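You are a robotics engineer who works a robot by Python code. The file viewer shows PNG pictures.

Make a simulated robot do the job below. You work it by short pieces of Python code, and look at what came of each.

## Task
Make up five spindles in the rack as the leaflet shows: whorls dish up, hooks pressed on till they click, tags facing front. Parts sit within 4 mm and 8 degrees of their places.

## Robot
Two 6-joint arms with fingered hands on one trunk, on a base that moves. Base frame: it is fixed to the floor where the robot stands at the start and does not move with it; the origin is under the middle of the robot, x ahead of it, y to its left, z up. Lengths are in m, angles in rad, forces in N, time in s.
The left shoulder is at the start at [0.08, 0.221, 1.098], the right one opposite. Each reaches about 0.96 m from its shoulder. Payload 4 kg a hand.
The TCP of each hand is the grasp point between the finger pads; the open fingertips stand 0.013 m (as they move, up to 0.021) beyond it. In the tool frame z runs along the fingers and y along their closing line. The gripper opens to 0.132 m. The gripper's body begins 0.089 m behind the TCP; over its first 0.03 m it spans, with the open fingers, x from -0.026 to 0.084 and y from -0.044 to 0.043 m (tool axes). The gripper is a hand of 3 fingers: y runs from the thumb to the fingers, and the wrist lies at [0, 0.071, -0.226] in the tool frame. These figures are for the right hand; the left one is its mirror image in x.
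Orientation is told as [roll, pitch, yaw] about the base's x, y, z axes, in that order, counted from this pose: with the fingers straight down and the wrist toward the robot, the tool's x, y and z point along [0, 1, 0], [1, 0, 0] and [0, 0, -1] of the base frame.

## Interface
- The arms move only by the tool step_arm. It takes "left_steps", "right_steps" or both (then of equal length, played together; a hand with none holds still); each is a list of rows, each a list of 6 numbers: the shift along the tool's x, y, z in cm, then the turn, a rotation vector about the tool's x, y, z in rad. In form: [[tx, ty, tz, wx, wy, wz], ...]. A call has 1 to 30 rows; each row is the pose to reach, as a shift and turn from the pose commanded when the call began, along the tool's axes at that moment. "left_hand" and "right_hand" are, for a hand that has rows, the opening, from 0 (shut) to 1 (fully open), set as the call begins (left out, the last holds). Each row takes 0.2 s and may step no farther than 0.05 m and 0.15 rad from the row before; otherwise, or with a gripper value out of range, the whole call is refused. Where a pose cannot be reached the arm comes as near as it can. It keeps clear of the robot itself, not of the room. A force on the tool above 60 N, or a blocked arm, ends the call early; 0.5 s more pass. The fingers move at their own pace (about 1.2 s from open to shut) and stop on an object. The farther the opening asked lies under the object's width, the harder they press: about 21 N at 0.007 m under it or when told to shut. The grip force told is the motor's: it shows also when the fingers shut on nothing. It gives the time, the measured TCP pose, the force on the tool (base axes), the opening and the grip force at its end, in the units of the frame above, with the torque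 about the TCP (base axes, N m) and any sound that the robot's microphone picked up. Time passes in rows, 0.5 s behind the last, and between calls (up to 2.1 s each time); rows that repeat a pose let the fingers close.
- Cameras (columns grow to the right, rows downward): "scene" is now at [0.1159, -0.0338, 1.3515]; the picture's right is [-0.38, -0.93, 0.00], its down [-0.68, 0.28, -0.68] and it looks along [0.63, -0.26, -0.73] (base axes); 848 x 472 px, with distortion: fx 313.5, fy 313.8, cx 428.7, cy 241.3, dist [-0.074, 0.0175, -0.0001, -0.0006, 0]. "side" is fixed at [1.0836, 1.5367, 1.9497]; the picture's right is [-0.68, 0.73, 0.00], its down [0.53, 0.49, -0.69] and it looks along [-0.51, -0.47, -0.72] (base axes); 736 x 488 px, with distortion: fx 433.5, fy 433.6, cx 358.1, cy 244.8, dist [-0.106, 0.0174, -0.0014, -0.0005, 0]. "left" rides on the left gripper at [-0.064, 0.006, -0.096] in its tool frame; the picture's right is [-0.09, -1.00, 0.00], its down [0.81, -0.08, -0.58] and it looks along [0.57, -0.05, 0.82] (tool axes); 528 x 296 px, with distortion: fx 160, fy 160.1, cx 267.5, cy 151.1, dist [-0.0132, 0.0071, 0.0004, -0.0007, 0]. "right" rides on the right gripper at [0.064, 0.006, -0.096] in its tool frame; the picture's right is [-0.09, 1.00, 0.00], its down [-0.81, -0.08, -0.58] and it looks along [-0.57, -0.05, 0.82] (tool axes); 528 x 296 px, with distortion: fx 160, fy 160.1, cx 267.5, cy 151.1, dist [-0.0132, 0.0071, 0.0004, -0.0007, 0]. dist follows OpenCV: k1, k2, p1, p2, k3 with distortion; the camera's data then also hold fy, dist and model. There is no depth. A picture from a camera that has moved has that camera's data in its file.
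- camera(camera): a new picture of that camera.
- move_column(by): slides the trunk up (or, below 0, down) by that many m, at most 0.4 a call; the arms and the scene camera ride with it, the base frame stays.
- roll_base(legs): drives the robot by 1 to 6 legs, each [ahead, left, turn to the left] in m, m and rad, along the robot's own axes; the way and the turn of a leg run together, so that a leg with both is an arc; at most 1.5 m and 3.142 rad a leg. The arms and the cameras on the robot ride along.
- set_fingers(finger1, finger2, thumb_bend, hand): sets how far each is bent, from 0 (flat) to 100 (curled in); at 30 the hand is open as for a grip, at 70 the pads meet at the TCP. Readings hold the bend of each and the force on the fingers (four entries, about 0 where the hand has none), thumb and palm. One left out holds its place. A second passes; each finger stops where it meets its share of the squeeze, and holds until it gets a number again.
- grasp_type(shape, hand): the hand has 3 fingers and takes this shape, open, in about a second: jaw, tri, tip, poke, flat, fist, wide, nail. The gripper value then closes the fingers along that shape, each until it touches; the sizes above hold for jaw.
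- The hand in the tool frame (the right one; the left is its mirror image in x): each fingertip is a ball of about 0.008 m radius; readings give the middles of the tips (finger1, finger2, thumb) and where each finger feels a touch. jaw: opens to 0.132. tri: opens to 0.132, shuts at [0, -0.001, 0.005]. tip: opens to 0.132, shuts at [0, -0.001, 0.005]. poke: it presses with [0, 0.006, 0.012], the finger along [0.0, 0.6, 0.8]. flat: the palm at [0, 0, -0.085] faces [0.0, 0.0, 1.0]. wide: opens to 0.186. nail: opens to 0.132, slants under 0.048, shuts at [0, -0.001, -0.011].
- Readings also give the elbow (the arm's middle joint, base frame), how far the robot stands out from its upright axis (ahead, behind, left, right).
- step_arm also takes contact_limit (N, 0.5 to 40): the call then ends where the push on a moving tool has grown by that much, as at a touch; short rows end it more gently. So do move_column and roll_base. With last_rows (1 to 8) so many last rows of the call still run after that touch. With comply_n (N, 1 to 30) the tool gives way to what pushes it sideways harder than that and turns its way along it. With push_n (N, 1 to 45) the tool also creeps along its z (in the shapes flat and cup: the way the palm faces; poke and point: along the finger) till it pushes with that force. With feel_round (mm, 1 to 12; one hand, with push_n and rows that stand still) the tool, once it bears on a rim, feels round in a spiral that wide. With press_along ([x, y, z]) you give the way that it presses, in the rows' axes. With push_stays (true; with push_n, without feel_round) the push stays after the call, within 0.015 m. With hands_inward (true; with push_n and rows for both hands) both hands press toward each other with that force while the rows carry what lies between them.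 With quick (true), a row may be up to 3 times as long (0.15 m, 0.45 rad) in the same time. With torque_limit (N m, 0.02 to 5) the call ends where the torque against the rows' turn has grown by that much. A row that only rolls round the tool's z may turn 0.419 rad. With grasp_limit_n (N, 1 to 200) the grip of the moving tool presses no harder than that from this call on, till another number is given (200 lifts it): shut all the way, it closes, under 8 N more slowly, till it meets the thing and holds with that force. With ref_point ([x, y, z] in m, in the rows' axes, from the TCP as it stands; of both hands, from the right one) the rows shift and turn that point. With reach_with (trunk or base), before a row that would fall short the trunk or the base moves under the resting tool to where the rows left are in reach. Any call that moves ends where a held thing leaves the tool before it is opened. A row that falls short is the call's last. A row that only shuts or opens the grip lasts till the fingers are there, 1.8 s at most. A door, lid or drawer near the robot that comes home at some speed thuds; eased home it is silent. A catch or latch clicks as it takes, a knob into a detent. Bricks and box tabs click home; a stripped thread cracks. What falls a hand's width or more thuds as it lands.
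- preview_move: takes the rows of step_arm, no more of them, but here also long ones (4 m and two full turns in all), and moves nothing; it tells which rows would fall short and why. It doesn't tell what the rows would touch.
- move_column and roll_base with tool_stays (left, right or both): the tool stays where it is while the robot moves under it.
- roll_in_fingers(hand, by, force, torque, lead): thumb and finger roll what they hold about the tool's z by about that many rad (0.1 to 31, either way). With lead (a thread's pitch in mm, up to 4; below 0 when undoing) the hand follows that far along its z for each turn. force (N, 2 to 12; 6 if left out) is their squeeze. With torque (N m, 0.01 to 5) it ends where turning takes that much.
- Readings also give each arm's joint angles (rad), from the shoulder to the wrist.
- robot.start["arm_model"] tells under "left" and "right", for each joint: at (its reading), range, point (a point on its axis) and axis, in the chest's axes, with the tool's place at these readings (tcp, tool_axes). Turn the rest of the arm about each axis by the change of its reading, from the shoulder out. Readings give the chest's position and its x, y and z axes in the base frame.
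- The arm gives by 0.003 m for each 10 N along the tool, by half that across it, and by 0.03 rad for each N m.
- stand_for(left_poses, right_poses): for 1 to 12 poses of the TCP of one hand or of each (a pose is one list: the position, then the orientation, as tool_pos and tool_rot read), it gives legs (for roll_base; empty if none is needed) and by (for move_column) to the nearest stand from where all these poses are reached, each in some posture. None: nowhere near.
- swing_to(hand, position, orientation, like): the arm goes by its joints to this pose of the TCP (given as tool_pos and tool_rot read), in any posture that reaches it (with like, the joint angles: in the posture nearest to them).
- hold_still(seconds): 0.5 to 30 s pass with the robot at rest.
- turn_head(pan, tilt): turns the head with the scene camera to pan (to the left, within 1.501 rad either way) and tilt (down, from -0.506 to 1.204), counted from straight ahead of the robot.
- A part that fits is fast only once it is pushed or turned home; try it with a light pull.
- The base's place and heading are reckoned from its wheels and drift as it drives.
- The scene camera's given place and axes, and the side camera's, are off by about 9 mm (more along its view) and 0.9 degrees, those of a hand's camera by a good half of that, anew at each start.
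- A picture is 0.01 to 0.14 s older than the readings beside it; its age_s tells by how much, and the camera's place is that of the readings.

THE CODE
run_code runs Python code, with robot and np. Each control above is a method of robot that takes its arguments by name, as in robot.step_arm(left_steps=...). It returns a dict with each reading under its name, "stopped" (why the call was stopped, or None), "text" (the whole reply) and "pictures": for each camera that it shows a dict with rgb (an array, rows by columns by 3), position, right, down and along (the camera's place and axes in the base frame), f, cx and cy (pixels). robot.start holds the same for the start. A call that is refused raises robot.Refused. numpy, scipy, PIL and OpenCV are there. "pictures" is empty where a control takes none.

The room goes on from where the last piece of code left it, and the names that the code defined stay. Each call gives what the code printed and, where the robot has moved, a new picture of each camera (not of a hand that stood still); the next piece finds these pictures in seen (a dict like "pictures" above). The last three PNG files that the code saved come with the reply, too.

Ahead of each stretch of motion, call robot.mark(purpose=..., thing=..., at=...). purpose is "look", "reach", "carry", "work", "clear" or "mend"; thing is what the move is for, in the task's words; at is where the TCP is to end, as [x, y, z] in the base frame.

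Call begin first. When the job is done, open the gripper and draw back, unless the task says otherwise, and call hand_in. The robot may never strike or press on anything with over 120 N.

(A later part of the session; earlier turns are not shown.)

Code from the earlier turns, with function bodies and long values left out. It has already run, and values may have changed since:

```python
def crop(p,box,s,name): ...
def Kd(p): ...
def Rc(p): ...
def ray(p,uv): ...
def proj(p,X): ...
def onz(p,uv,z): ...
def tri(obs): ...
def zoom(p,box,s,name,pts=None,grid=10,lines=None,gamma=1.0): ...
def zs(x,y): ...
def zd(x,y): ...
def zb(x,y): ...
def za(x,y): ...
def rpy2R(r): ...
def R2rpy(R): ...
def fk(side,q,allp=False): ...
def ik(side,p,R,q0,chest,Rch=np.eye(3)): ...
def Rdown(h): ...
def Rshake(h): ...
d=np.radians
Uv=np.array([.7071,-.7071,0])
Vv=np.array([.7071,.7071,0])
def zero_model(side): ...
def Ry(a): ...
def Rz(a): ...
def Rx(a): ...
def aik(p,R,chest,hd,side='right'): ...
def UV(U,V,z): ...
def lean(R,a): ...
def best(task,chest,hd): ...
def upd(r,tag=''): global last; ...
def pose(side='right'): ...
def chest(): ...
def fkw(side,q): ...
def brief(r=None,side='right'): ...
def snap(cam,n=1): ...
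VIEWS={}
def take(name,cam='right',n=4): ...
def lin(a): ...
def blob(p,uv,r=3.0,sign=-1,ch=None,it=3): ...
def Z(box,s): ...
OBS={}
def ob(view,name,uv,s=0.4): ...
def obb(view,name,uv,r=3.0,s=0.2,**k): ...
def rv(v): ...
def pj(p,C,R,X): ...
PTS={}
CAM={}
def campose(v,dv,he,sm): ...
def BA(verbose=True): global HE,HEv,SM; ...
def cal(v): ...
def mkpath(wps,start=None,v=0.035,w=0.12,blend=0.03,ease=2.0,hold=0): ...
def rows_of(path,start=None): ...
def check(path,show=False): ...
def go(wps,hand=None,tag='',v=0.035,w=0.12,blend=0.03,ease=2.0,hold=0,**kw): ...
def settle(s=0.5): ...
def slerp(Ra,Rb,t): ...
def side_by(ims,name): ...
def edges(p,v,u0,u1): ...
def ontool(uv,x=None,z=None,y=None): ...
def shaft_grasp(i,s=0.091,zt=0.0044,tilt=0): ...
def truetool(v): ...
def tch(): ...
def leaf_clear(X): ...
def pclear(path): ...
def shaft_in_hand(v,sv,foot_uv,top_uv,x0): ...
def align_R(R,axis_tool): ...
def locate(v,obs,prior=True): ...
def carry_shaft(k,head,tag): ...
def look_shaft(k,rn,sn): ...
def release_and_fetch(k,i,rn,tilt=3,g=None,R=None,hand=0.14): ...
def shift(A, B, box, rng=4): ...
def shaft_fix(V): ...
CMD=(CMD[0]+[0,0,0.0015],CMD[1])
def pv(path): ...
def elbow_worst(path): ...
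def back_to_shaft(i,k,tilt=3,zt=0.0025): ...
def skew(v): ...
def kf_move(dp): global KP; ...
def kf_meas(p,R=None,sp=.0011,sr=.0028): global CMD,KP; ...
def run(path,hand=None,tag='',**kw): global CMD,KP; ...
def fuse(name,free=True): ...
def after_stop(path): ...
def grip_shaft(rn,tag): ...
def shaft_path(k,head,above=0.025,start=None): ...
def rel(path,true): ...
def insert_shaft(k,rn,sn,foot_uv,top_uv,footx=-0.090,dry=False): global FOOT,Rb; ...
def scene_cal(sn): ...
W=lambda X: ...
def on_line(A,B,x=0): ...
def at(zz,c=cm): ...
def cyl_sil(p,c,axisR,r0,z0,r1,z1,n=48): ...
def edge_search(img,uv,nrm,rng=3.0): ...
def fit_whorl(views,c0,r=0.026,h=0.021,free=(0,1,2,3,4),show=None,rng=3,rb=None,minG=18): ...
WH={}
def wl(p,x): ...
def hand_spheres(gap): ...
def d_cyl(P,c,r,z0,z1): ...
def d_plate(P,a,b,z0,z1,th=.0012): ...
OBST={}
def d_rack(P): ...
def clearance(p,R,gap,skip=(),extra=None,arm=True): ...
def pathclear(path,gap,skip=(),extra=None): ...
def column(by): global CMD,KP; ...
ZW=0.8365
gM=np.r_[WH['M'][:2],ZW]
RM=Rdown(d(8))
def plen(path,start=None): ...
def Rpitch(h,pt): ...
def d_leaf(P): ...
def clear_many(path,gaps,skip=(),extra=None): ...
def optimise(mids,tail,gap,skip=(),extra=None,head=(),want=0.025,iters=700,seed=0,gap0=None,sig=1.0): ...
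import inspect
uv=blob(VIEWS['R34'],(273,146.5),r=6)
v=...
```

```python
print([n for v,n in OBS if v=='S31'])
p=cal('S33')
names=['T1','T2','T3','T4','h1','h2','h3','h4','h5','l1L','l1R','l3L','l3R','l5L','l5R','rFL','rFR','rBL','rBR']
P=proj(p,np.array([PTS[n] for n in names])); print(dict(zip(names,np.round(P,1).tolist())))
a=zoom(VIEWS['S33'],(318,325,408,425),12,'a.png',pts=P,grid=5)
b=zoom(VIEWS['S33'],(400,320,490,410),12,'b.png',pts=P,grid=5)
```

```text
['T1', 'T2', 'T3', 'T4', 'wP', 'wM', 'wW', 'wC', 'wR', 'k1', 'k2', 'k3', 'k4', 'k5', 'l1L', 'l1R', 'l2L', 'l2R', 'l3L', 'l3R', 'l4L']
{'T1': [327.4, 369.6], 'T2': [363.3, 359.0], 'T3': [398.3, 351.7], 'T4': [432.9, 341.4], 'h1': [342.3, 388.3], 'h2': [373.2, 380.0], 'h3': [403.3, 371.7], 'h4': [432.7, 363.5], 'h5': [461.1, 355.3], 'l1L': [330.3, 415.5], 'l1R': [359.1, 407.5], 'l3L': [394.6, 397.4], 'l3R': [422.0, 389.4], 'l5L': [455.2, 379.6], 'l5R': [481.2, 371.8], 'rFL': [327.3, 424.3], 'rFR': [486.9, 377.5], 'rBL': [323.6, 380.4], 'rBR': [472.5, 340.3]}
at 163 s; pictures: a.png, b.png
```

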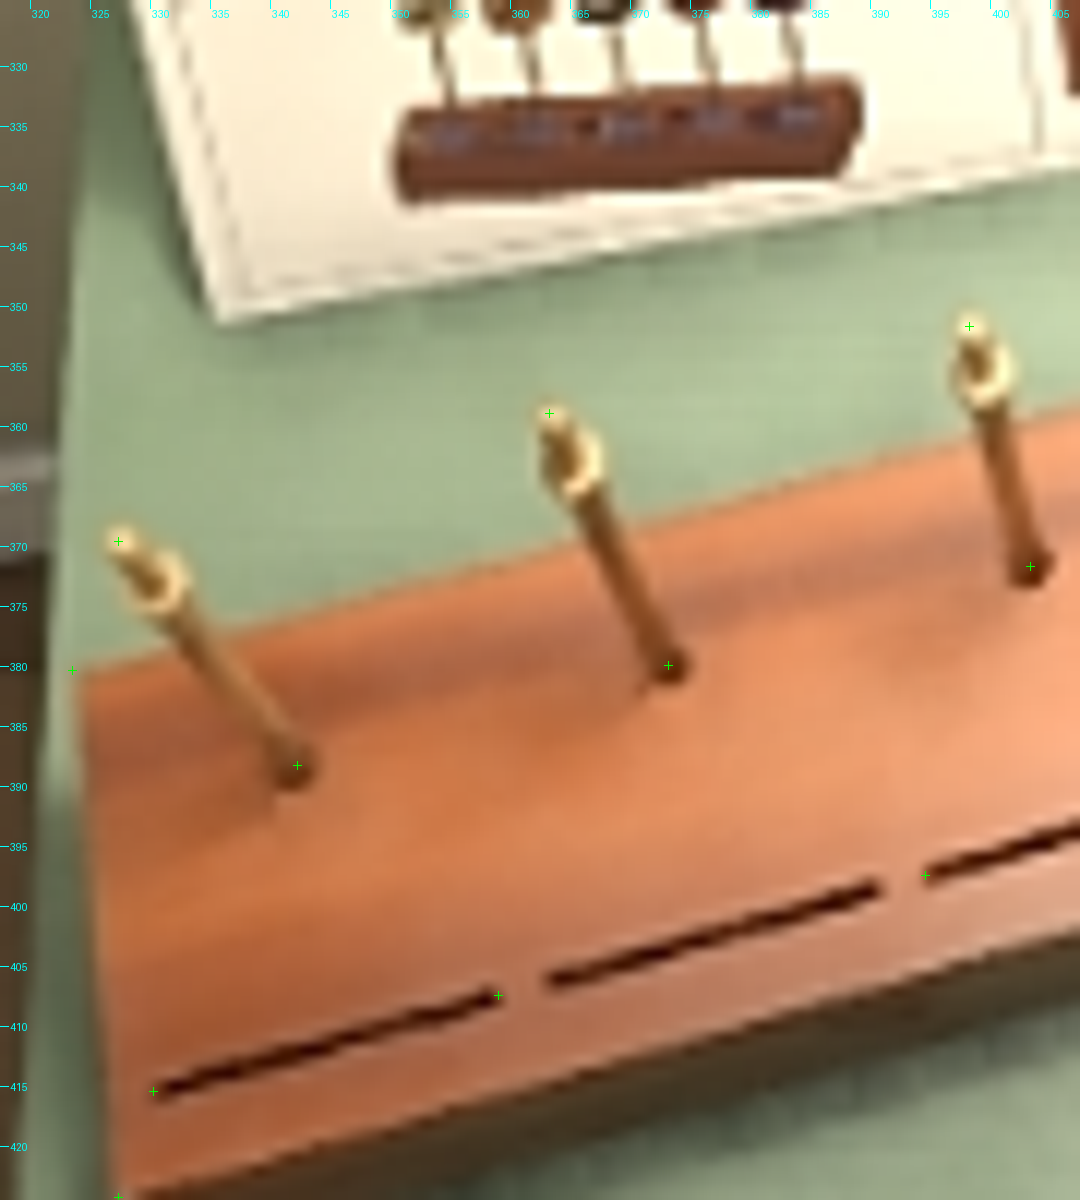

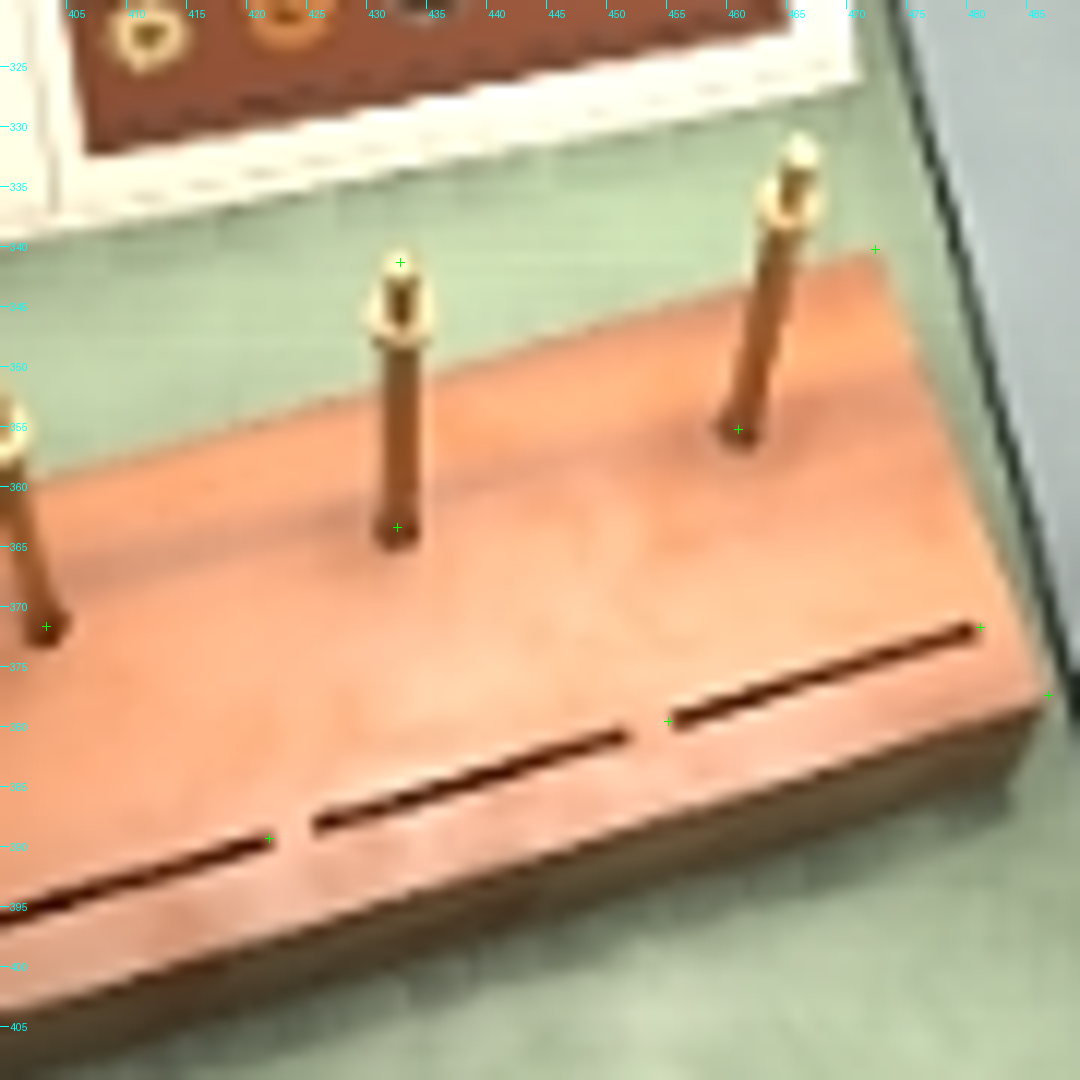

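```python
p=cal('S33')
tips33={'T1':(327.5,369.6),'T2':(363.5,359.2),'T3':(398.3,351.8),'T4':(432.9,341.5),'T5':(466.2,332.1)}
for n,uv in tips33.items(): print(n,onz(p,uv,1.009),PTS.get(n),PTS['h'+n[1]])
PTS['T5']=onz(p,tips33['T5'],1.009)
ZT=1.009
def wextra(n,off=(0,0.002)):
    r=WH[n][2]; S=[[off[0]+(r-.009)*np.cos(a),off[1]+(r-.009)*np.sin(a),0.009,.0115] for a in np.linspace(0,2*np.pi,10,endpoint=False)]
    return np.array(S+[[off[0],off[1],.009,.0115]])
OBST.pop('wM',None)
bore=np.array([0.0005,0.0023,0.0])
R1=Rdown(d(38))
def over(T,R,bore,z,back=0.0):
    q=np.array(T)-R@bore-back*R[:,0]; q[2]=z; return q
A=over(PTS['T1'],R1,bore,1.041,0.029)
mids=[(np.array([0.53,-0.24,1.0]),Rdown(d(14))),(over(PTS['T4'],R1,bore,1.055,0.04),Rdown(d(22)))]
w=optimise(mids,[(A,R1)],0.0443,extra=wextra('M'),head=[(CMD[0]+[0,0,0.035],CMD[1])],want=0.025,iters=500)
for a in w: print(np.round([a[0]@Uv,a[0]@Vv,a[0][2]],3),np.round(np.degrees(R2rpy(a[1])),1))
path=mkpath(w,v=0.04,w=0.12,blend=0.05)
print(len(path),check(path,True),pathclear(path[2:],0.0443,extra=wextra('M')),elbow_worst(path),pv(path))
```

```text
T1 [0.821  0.1222 1.009 ] [0.821  0.1224 1.0093] [0.8209 0.1214 0.8617]
T2 [0.774  0.0546 1.009 ] [0.7748 0.0546 1.0091] [0.772  0.0555 0.8617]
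T3 [ 0.7226 -0.0076  1.009 ] [ 0.7227 -0.0079  1.0089] [ 0.7232 -0.0104  0.8617]
T4 [ 0.6743 -0.0765  1.009 ] [ 0.6745 -0.0768  1.009 ] [ 0.6743 -0.0763  0.8617]
T5 [ 0.6248 -0.144   1.009 ] None [ 0.6255 -0.1422  0.8617]
cost 0.765 len 0.765
[0.591 0.122 0.872] [  -0.   -0. -172.]
[0.526 0.252 1.032] [   2.2    1.2 -162.7]
[0.495 0.42  1.075] [   1.1    0.1 -149.7]
[0.465 0.673 1.041] [   0.    0. -142.]
[0.591 0.122 0.847] [ 0.52  0.04  0.    1.61  0.69 -1.54  1.73] E [0.25 0.23 1.08] W [0.55 0.07 1.07]
[0.589 0.126 0.874] [ 0.51  0.03  0.    1.7   0.69 -1.6   1.78] E [0.25 0.23 1.08] W [0.55 0.07 1.1 ]
[0.579 0.147 0.903] [ 0.48 -0.02  0.    1.84  0.7  -1.66  1.84] E [0.23 0.24 1.08] W [0.54 0.09 1.13]
[0.567 0.17  0.931] [ 0.44 -0.05  0.    1.96  0.7  -1.71  1.9 ] E [0.22 0.25 1.08] W [0.52 0.11 1.16]
[0.556 0.193 0.959] [ 0.4  -0.08  0.    2.07  0.71 -1.76  1.96] E [0.21 0.26 1.08] W [0.51 0.13 1.18]
[0.544 0.216 0.988] [ 0.34 -0.11  0.    2.18  0.72 -1.81  2.03] E [0.2  0.26 1.08] W [0.5  0.15 1.21]
[0.533 0.24  1.014] [ 0.28 -0.12  0.    2.28  0.72 -1.85  2.1 ] E [0.2  0.26 1.08] W [0.49 0.18 1.24]
[0.524 0.269 1.033] [ 0.2  -0.13  0.    2.35  0.71 -1.87  2.18] E [0.19 0.26 1.08] W [0.48 0.21 1.26]
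[0.516 0.303 1.045] [ 0.08 -0.13  0.    2.39  0.69 -1.87  2.25] E [0.19 0.26 1.08] W [0.48 0.24 1.27]
[0.51  0.34  1.055] [-0.05 -0.11  0.    2.42  0.66 -1.87  2.32] E [0.2  0.26 1.08] W [0.48 0.27 1.28]
[0.503 0.376 1.064] [-0.17 -0.09  0.    2.43  0.62 -1.87  2.4 ] E [0.21 0.26 1.08] W [0.48 0.31 1.29]
[0.497 0.412 1.07 ] [-0.3  -0.06  0.    2.42  0.58 -1.85  2.46] E [0.22 0.26 1.08] W [0.47 0.34 1.3 ]
[0.491 0.449 1.071] [-0.42 -0.03  0.    2.39  0.53 -1.82  2.52] E [0.23 0.27 1.08] W [0.47 0.38 1.3 ]
[0.487 0.487 1.066] [-0.53 -0.    0.    2.34  0.48 -1.78  2.57] E [0.24 0.28 1.08] W [0.47 0.42 1.29]
[0.482 0.524 1.061] [-0.63  0.04  0.    2.28  0.44 -1.73  2.62] E [0.24 0.29 1.08] W [0.47 0.46 1.29]
[0.478 0.562 1.056] [-0.72  0.08  0.    2.21  0.4  -1.69  2.65] E [0.25 0.3  1.09] W [0.46 0.49 1.28]
[0.474 0.599 1.051] [-0.8   0.13  0.    2.13  0.37 -1.64  2.69] E [0.26 0.32 1.09] W [0.46 0.53 1.28]
[0.469 0.636 1.046] [-0.87  0.18  0.    2.04  0.34 -1.6   2.71] E [0.27 0.34 1.09] W [0.46 0.57 1.27]
[0.466 0.664 1.042] [-0.91  0.23  0.    1.97  0.32 -1.56  2.73] E [0.28 0.35 1.1 ] W [0.46 0.59 1.27]
[0.465 0.673 1.041] [-0.93  0.24  0.    1.94  0.32 -1.55  2.73] E [0.28 0.36 1.1 ] W [0.46 0.6  1.27]
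rows 20 margin 0.13 max joint step 0.13
20 0.13491752851311167 (np.float64(0.0128), 'S1', 17) -0.12630322001922573 every row is in reach
at 163 s; pictures: scene, side
```

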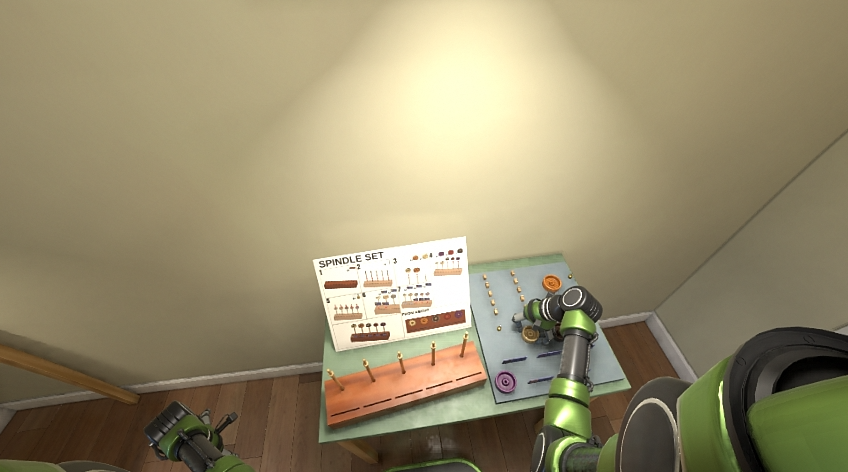

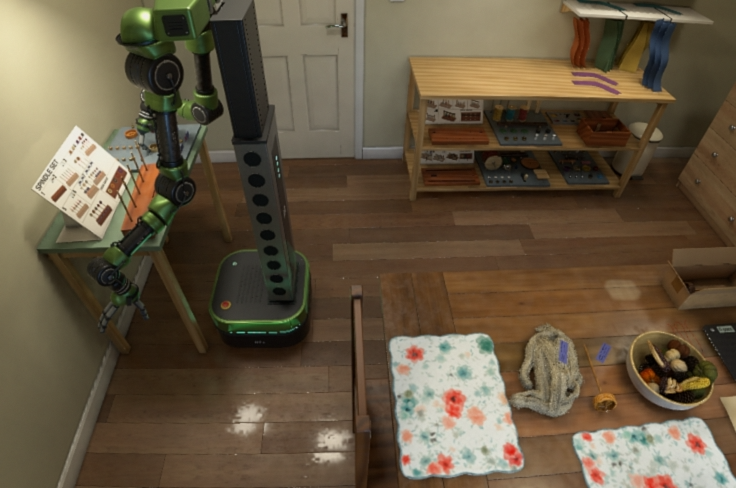

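```python
robot.mark(purpose='carry',thing='maple whorl',at=[float(x) for x in over(PTS['T1'],R1,bore,1.003)])
path=mkpath(w,v=0.04,w=0.12,blend=0.05,hold=1)
r=run(path,tag='carry M'); tch()
take('R35'); fuse('R35')
p=cal('R35'); names=['T1','T2','T3','h1','h2','h3','rBL','l1L','l1R','l2L','l2R','rFL']
P=proj(p,np.array([PTS[n] for n in names])); print(dict(zip(names,np.round(P,1).tolist())))
zoom(VIEWS['R35'],(200,60,420,200),6,'a.png',pts=P,grid=10)
```

```text
[carry M] t 167.1 stop  | pos [0.8052 0.146  1.042 ] err mm [ 0.5 -1.1  1. ] mrad [-4.  1. -2.] F [0.1, -0.4, -0.2] T [-0.02, 0.03, -0.01] gap 0.0443 grip 9.6
touch [[0.0098, 0.0245, 0.0046], [-0.0088, 0.0255, 0.005], [0.0, -0.0232, 0.0042]] tips [[0.0119, 0.0311, 0.0059], [-0.0122, 0.0292, 0.0051], [-0.0001, -0.0289, 0.0039]] ff [5.3, 4.4, 0.0, 0.1, 9.6, 0.0] gap 0.0443 grip 9.6
{'T1': [269.1, 94.8], 'T2': [383.6, 45.7], 'T3': [552.3, -14.3], 'h1': [269.0, 66.8], 'h2': [322.8, 44.3], 'h3': [385.1, 18.1], 'rBL': [231.6, 55.6], 'l1L': [261.1, 109.4], 'l1R': [301.2, 94.6], 'l2L': [306.9, 92.6], 'l2R': [352.0, 76.2], 'rFL': [260.3, 120.1]}
at 167 s; pictures: scene, right, side, a.png
```

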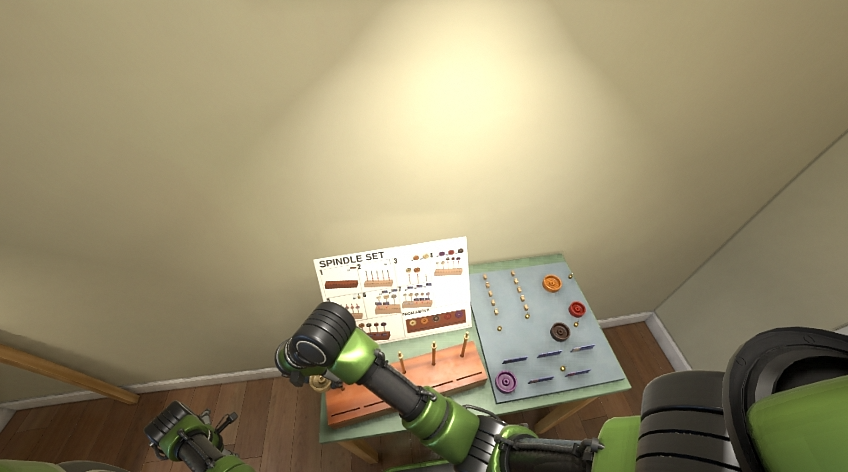

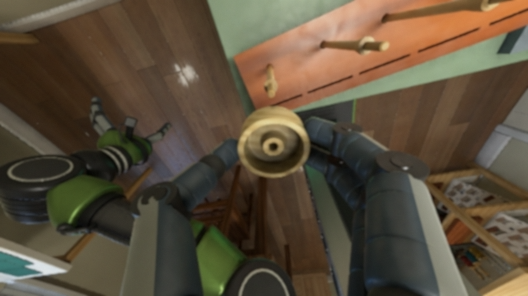

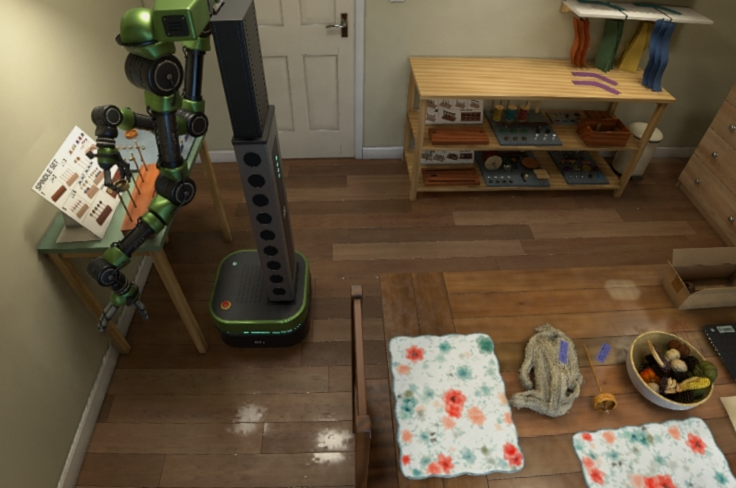

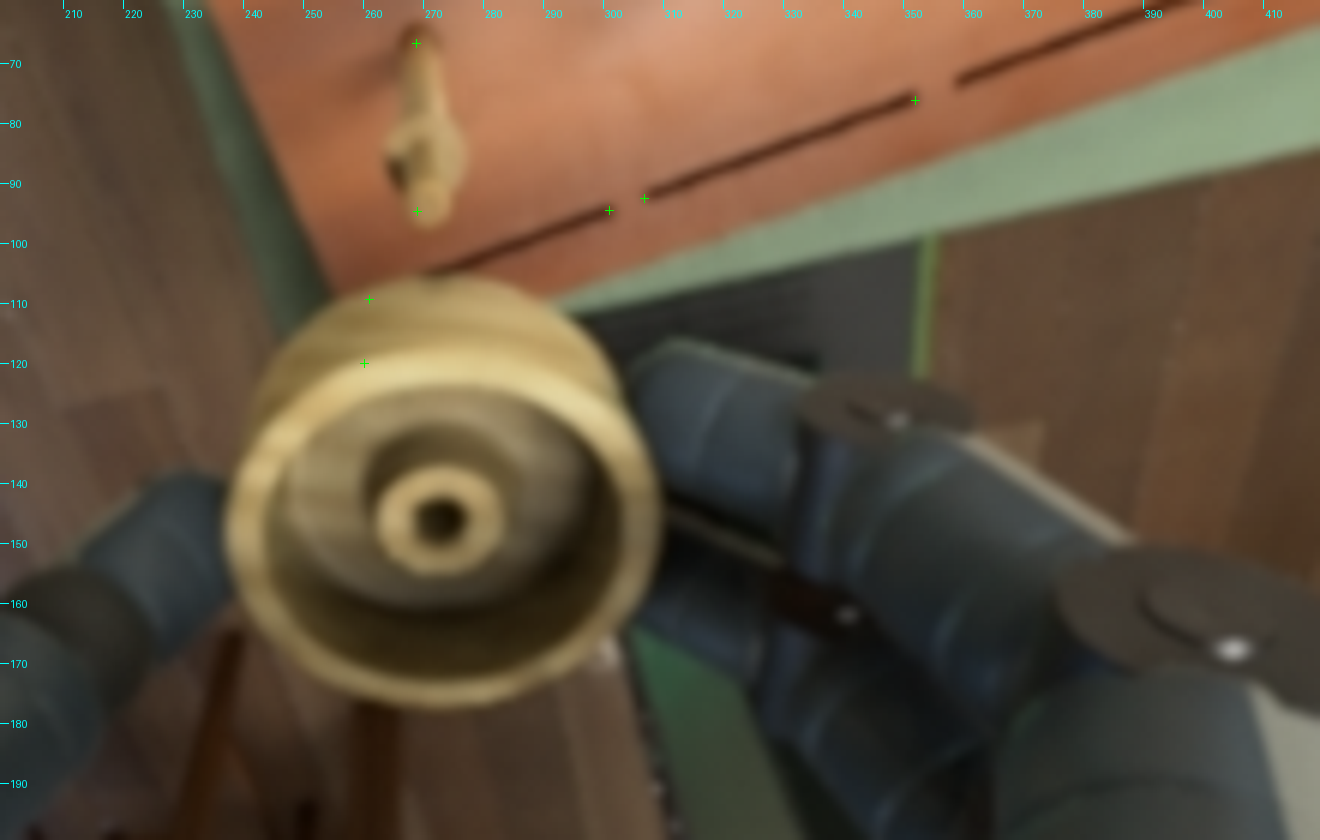

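```python
a=zoom(VIEWS['R35'],(255,58,290,105),20,None,pts=P,grid=5)
b=zoom(VIEWS['R35'],(350,25,400,65),20,None,pts=P,grid=5)
side_by([a,b],'a.png')
uv=blob(VIEWS['R35'],(273,146.5),r=6); print(uv, ontool(uv,z=0.003))
print(shift(VIEWS['R34'],VIEWS['R35'],(258,132,290,160)))
```

```text
[273.0468 146.1565] [0.0008 0.0025 0.003 ]
[ 0.0307 -0.5772]
at 167 s; pictures: a.png
```

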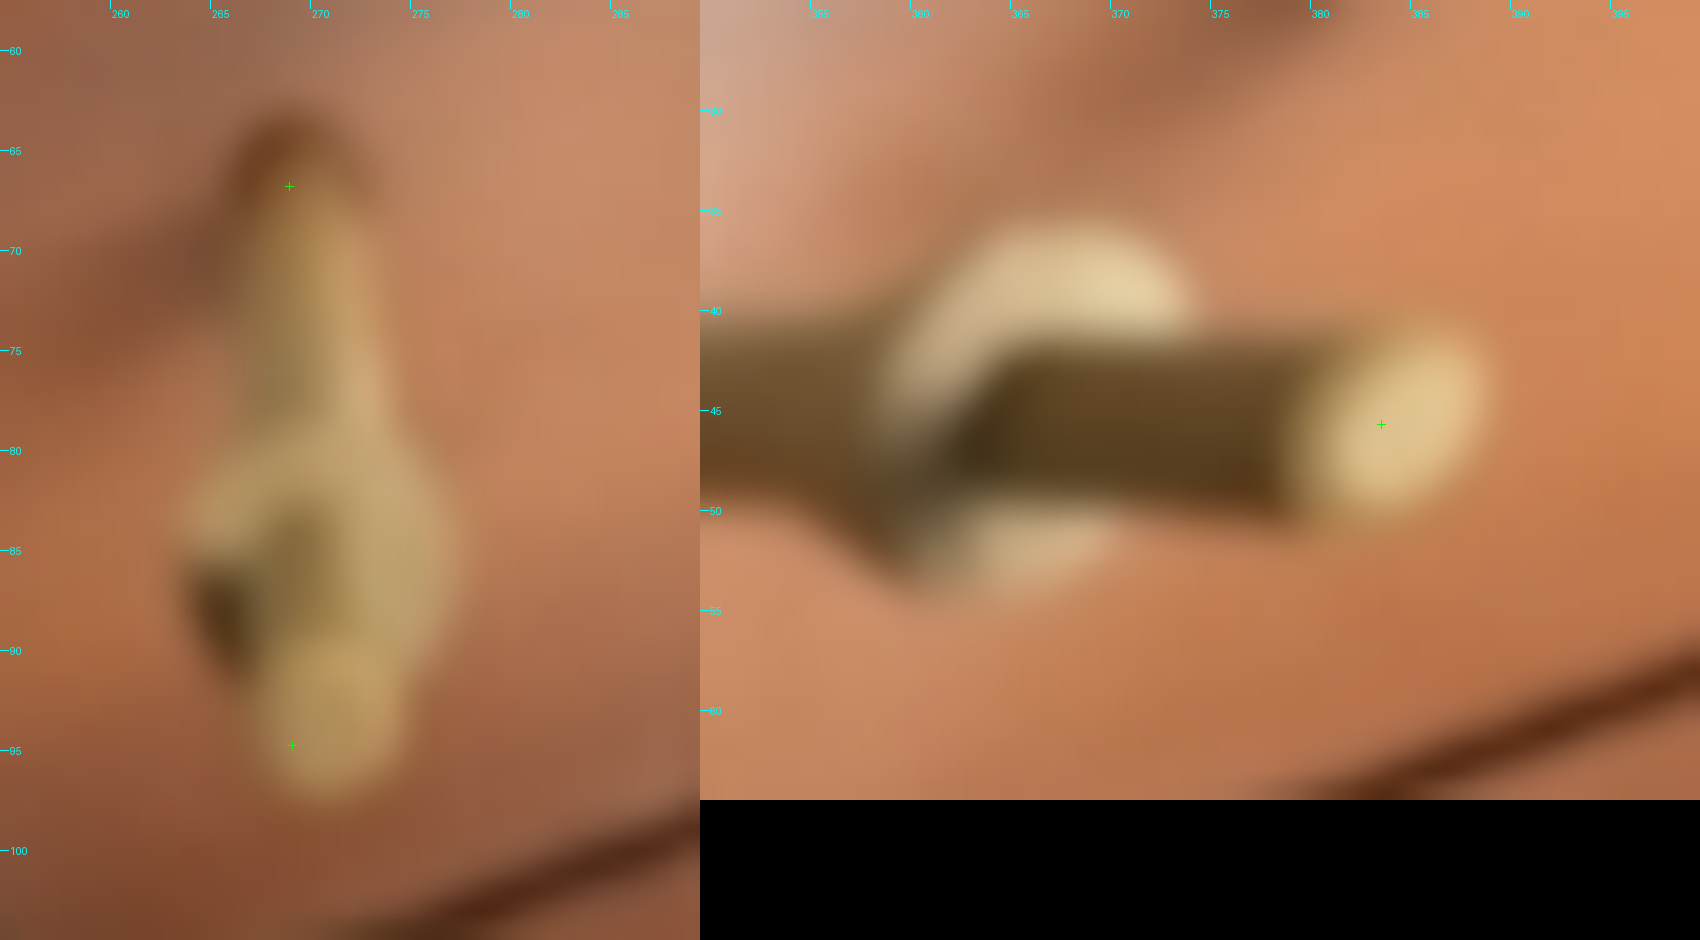

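```python
locate('R35',{'T1':((271.0,93.6),0.5),'T2':((384.9,45.4),0.6),'h1':((269.5,66.4),0.6),'l1R':((301.3,94.4),0.7),'l2L':((306.9,92.6),0.7),'l2R':((352.0,75.4),0.7)})
t,R=truetool('R35'); p=cal('R35')
T=onz(p,(271.0,93.6),1.0093); print(T,PTS['T1'],t,CMD[0]); print('tip in tool',R.T@(T-t))
print(np.round(R,4))
```

```text
res [[-0.3, 0.3], [-0.2, -0.3], [0.1, 0.1], [0.4, -0.1], [0.6, -0.4], [0.4, 0.5]] true-cmd mm [0.8 1.  0.9] mrad [-0.6  0.9  0.7]
[0.8209 0.122  1.0093] [0.821  0.1224 1.0093] [0.8055 0.1481 1.042 ] [0.8047 0.1471 1.0411]
tip in tool [0.03   0.0038 0.0327]
[[ 0.6159 -0.7878 -0.0006]
 [-0.7878 -0.6159 -0.0013]
 [ 0.0007  0.0013 -1.    ]]
at 167 s; pictures: none, as the robot has not moved
```

```python
bore=np.array([0.0006,0.0025,0.0])
def thread(T,true,bore,zb=0.0185,depth=0.0235,lim=2.2,tag='',Rg=None):
    t,R=true; Rg=R if Rg is None else Rg
    pre=np.array(T)-Rg@(bore+[0,0,zb])+[0,0,0.003]
    w=rel([(pre+[0,0,0.004],Rg),(pre,Rg)],true)
    r=go(w,v=0.015,blend=0.004,ease=1.5,hold=1,tag=tag+' over')
    s=CMD
    dz=np.r_[0.0015,0.003,0.0045,0.006,0.008,np.arange(0.012,depth+0.001,0.004),depth+0.003,depth+0.005,depth+0.007]
    r=run([(s[0]-[0,0,z],s[1]) for z in dz],contact_limit=lim,tag=tag+' down'); print('  went',np.round(1000*(s[0][2]-CMD[0][2]-0.003),1),'mm past the tip'); tch()
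    return r
r=thread(T,(t,R),bore,tag='M')
take('R36'); fuse('R36',free=False)
zoom(VIEWS['R36'],(200,90,340,200),7,'a.png',grid=10)
```

```text
[M over] t 168.4 stop  | pos [0.8209 0.1247 1.0309] err mm [-0.9  1.6  1. ] mrad [-2. -1. -1.] F [0.5, 0.8, -0.5] T [0.01, 0.01, -0.03] gap 0.0442 grip 10.2
[M down] t 171.3 stop stopped in row 12 (right hand): the force on the tool change | pos [0.8223 0.1247 1.0031] err mm [0.7 1.3 3.5] mrad [-2. -0. -1.] F [-0.1, -0.1, -0.2] T [-0.01, -0.02, 0.01] gap 0.0446 grip 9.7
  went 24.0 mm past the tip
touch [[0.0088, 0.0256, 0.0053], [-0.009, 0.0247, 0.0052], [0.0003, -0.0227, 0.0028]] tips [[0.012, 0.0301, 0.0053], [-0.0122, 0.0292, 0.0051], [-0.0002, -0.0294, 0.0036]] ff [5.2, 4.7, 0.1, 0.1, 9.6, 0.1] gap 0.0446 grip 9.7
at 171 s; pictures: scene, right, side, a.png
```

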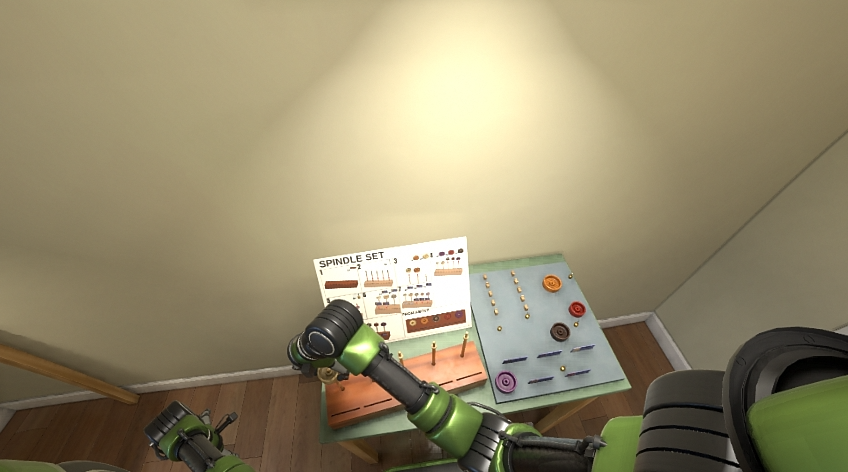

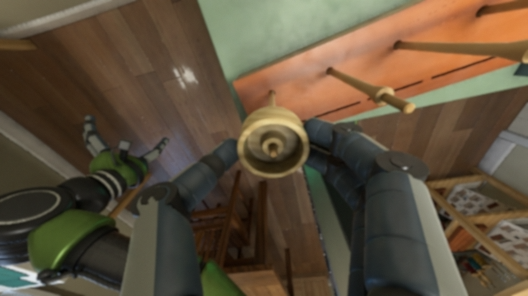

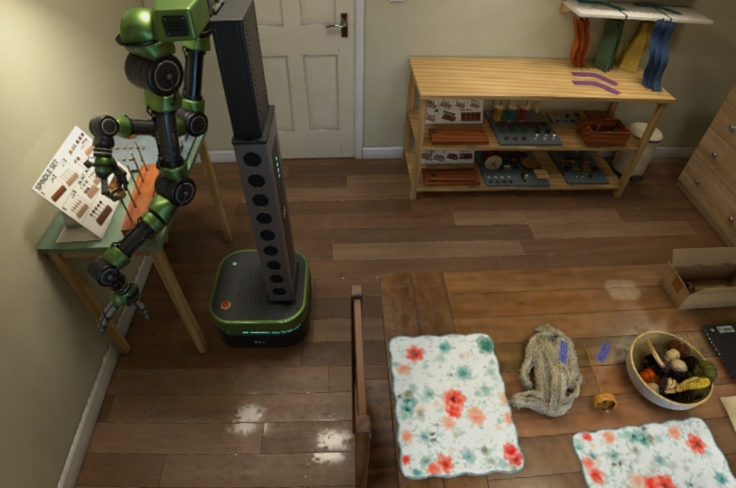

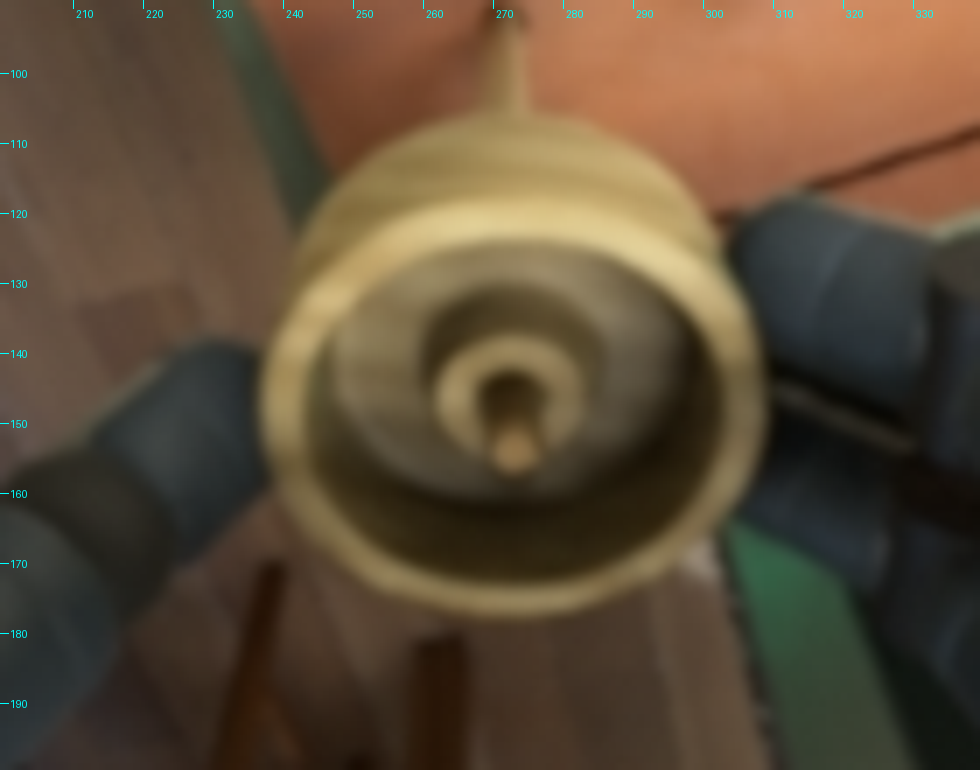

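```python
def seat(n,i): OBST['w'+n]=(d_cyl,PTS['T%d'%i][:2].copy(),WH[n][2]+.002,0.984,1.007)
seat('M',1)
def plan_to_whorl(n,hd,mids,iters=500):
    R=Rdown(d(hd)); g=np.r_[WH[n][:2],ZW]-R@np.array([0,0.002,0]); gap=round(2*WH[n][2]+0.014,3)
    w=optimise(mids,[(g+[0,0,0.055],R),(g+[0,0,0.028],R)],gap,head=[(CMD[0]+[0,0,0.035],CMD[1])],want=0.025,iters=iters)
    for a in w: print(np.round([a[0]@Uv,a[0]@Vv,a[0][2]],3),np.round(np.degrees(R2rpy(a[1])),1))
    path=mkpath(w,v=0.042,w=0.12,blend=0.05,hold=1)
    print(len(path),check(path),pathclear(path[2:],gap),'grasp clear',clearance(g,R,gap,skip=('w'+n,)),check([(g,R)]),elbow_worst(path+[(g,R)]),pv(path))
    return g,R,gap,path
gC,RC,gapC,path=plan_to_whorl('C',-25,[(UV(.55,.40,1.06),Rdown(d(15))),(UV(.68,.10,.98),Rdown(d(-15)))])
check(path,True)
```

```text
cost 0.988 len 0.988
[0.494 0.668 1.038] [   0.1   -0.  -142. ]
[0.57  0.475 1.068] [   0.2   -1.6 -156.3]
[0.714 0.098 0.932] [  0.1  -1.2 178.3]
[ 0.757 -0.012  0.892] [  0.   0. 155.]
[ 0.757 -0.012  0.864] [  0.   0. 155.]
rows 1 margin 0.43 max joint step 1.44
24 0.24752348771917698 (np.float64(0.0171), 'wC', 20) grasp clear (np.float64(0.029931160459905043), 'wR') 0.4297026776222449 -0.13589641847778738 every row is in reach
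[0.494 0.668 1.014] [-0.87  0.24  0.    1.86  0.35 -1.49  2.65] E [0.28 0.36 1.1 ] W [0.48 0.6  1.24]
[0.497 0.661 1.037] [-0.85  0.26  0.    1.91  0.36 -1.56  2.67] E [0.29 0.36 1.1 ] W [0.49 0.59 1.26]
[0.51  0.626 1.045] [-0.78  0.22  0.    1.98  0.37 -1.6   2.67] E [0.29 0.35 1.1 ] W [0.5  0.56 1.27]
[0.525 0.589 1.05 ] [-0.7   0.2   0.    2.04  0.39 -1.65  2.65] E [0.29 0.33 1.09] W [0.51 0.52 1.28]
[0.54  0.552 1.056] [-0.61  0.18  0.    2.09  0.41 -1.69  2.63] E [0.29 0.32 1.09] W [0.52 0.49 1.28]
[0.554 0.515 1.061] [-0.52  0.16  0.    2.13  0.43 -1.73  2.61] E [0.29 0.31 1.09] W [0.53 0.45 1.29]
[0.568 0.479 1.062] [-0.42  0.15  0.    2.15  0.45 -1.76  2.58] E [0.29 0.3  1.09] W [0.54 0.42 1.29]
[0.582 0.443 1.056] [-0.33  0.14  0.    2.14  0.48 -1.76  2.54] E [0.29 0.29 1.09] W [0.56 0.38 1.28]
[0.596 0.407 1.043] [-0.23  0.12  0.    2.12  0.51 -1.75  2.48] E [0.28 0.28 1.09] W [0.57 0.35 1.27]
[0.609 0.372 1.031] [-0.13  0.11  0.    2.09  0.53 -1.73  2.42] E [0.28 0.27 1.09] W [0.58 0.32 1.26]
[0.623 0.337 1.018] [-0.04  0.11  0.    2.05  0.55 -1.71  2.37] E [0.28 0.26 1.09] W [0.59 0.28 1.25]
[0.636 0.301 1.005] [ 0.04  0.12  0.    1.99  0.57 -1.7   2.31] E [0.29 0.26 1.09] W [0.6  0.25 1.23]
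[0.65  0.266 0.992] [ 0.13  0.14  0.    1.92  0.58 -1.68  2.25] E [0.29 0.25 1.09] W [0.61 0.21 1.22]
[0.663 0.23  0.979] [ 0.2   0.17  0.    1.85  0.59 -1.65  2.2 ] E [0.3  0.24 1.09] W [0.62 0.18 1.21]
[0.677 0.195 0.967] [ 0.27  0.21  0.    1.76  0.6  -1.63  2.15] E [0.32 0.23 1.1 ] W [0.63 0.15 1.19]
[0.691 0.16  0.954] [ 0.34  0.25  0.    1.66  0.61 -1.59  2.1 ] E [0.33 0.22 1.1 ] W [0.65 0.11 1.18]
[0.704 0.124 0.941] [ 0.39  0.3   0.    1.55  0.61 -1.55  2.06] E [0.34 0.2  1.11] W [0.66 0.08 1.17]
[0.717 0.091 0.929] [ 0.44  0.36  0.    1.44  0.61 -1.49  2.04] E [0.36 0.19 1.12] W [0.67 0.05 1.16]
[0.729 0.059 0.917] [ 0.48  0.41  0.    1.33  0.6  -1.4   2.06] E [0.37 0.18 1.13] W [0.67 0.02 1.14]
[0.741 0.028 0.906] [ 0.52  0.46  0.    1.21  0.59 -1.3   2.08] E [0.38 0.16 1.14] W [ 0.68 -0.    1.13]
[ 0.754 -0.003  0.895] [ 0.55  0.53  0.    1.07  0.58 -1.19  2.11] E [0.39 0.15 1.15] W [ 0.69 -0.03  1.12]
[ 0.757 -0.012  0.874] [ 0.56  0.56  0.    0.96  0.59 -1.11  2.09] E [0.4  0.14 1.16] W [ 0.69 -0.04  1.1 ]
[ 0.757 -0.012  0.864] [ 0.56  0.56  0.    0.92  0.6  -1.08  2.06] E [0.4  0.14 1.16] W [ 0.69 -0.04  1.09]
[ 0.757 -0.012  0.864] [ 0.56  0.56  0.    0.92  0.6  -1.08  2.06] E [0.4  0.14 1.16] W [ 0.69 -0.04  1.09]
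rows 24 margin 0.25 max joint step 0.14
at 171 s; pictures: scene, side
```

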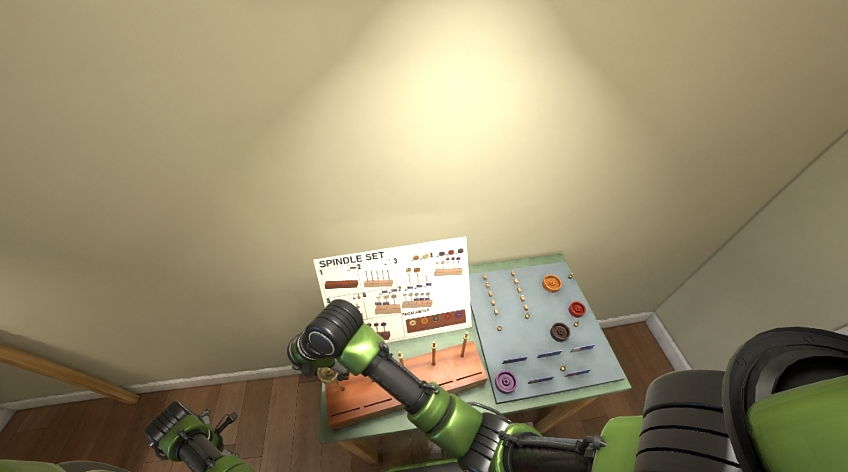

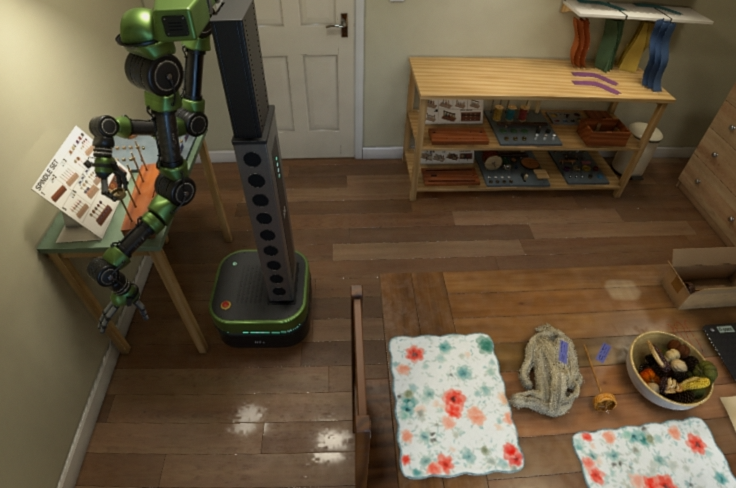

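```python
def release(gap,up=0.032,thing='',hold=2):
    q=CMD[0]+[0,0,up]; robot.mark(purpose='clear',thing=thing,at=[float(x) for x in q])
    return run([CMD]*hold+mkpath([(q,CMD[1])],v=0.02,ease=1.5),hand=gap/0.132,tag='release')
wC=[(UV(.565,.475,1.066),Rdown(d(23.7))),(UV(.714,.098,.94),Rdown(d(-3))),(gC+[0,0,.055],RC),(gC+[0,0,.028],RC)]
release(gapC,thing='maple whorl')
take('R37'); fuse('R37')
path=mkpath(wC,v=0.042,w=0.12,blend=0.05,hold=1); print(pathclear(path,gapC),check(path))
robot.mark(purpose='reach',thing='cherry whorl',at=[float(x) for x in gC])
r=run(path,tag='to C')
take('R38'); fuse('R38')
p=cal('R38'); P=proj(p,np.array([PTS[n] for n in ['wC','wR','k5','k4','k2','wW']])); print(P)
zoom(VIEWS['R37'],(200,70,340,180),7,'a.png',grid=10)
zoom(VIEWS['R38'],(160,30,400,220),5,'b.png',pts=P,grid=10)
```

```text
[release] t 174.0 stop  | pos [0.8212 0.1232 1.036 ] err mm [-0.4 -0.2  0.9] mrad [-4. -2. -1.] F [0.1, -0.1, 0.2] T [0.01, 0.03, -0.02] gap 0.073 grip 0.1
(np.float64(0.0171), 'wC', 20) 0.26908242002052396
[to C] t 179.7 stop  | pos [ 0.5278 -0.5464  0.8645] err mm [ 1.2 -2.3  0. ] mrad [0. 1. 2.] F [0.6, -0.5, 0.2] T [0.03, 0.01, 0.04] gap 0.073 grip 0.1
[[272.0793 128.6698]
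 [413.9301 113.2888]
 [271.4383   3.9738]
 [427.3921 140.5712]
 [318.5652 215.9281]
 [403.7261 192.429 ]]
at 180 s; pictures: scene, right, side, a.png, b.png
```

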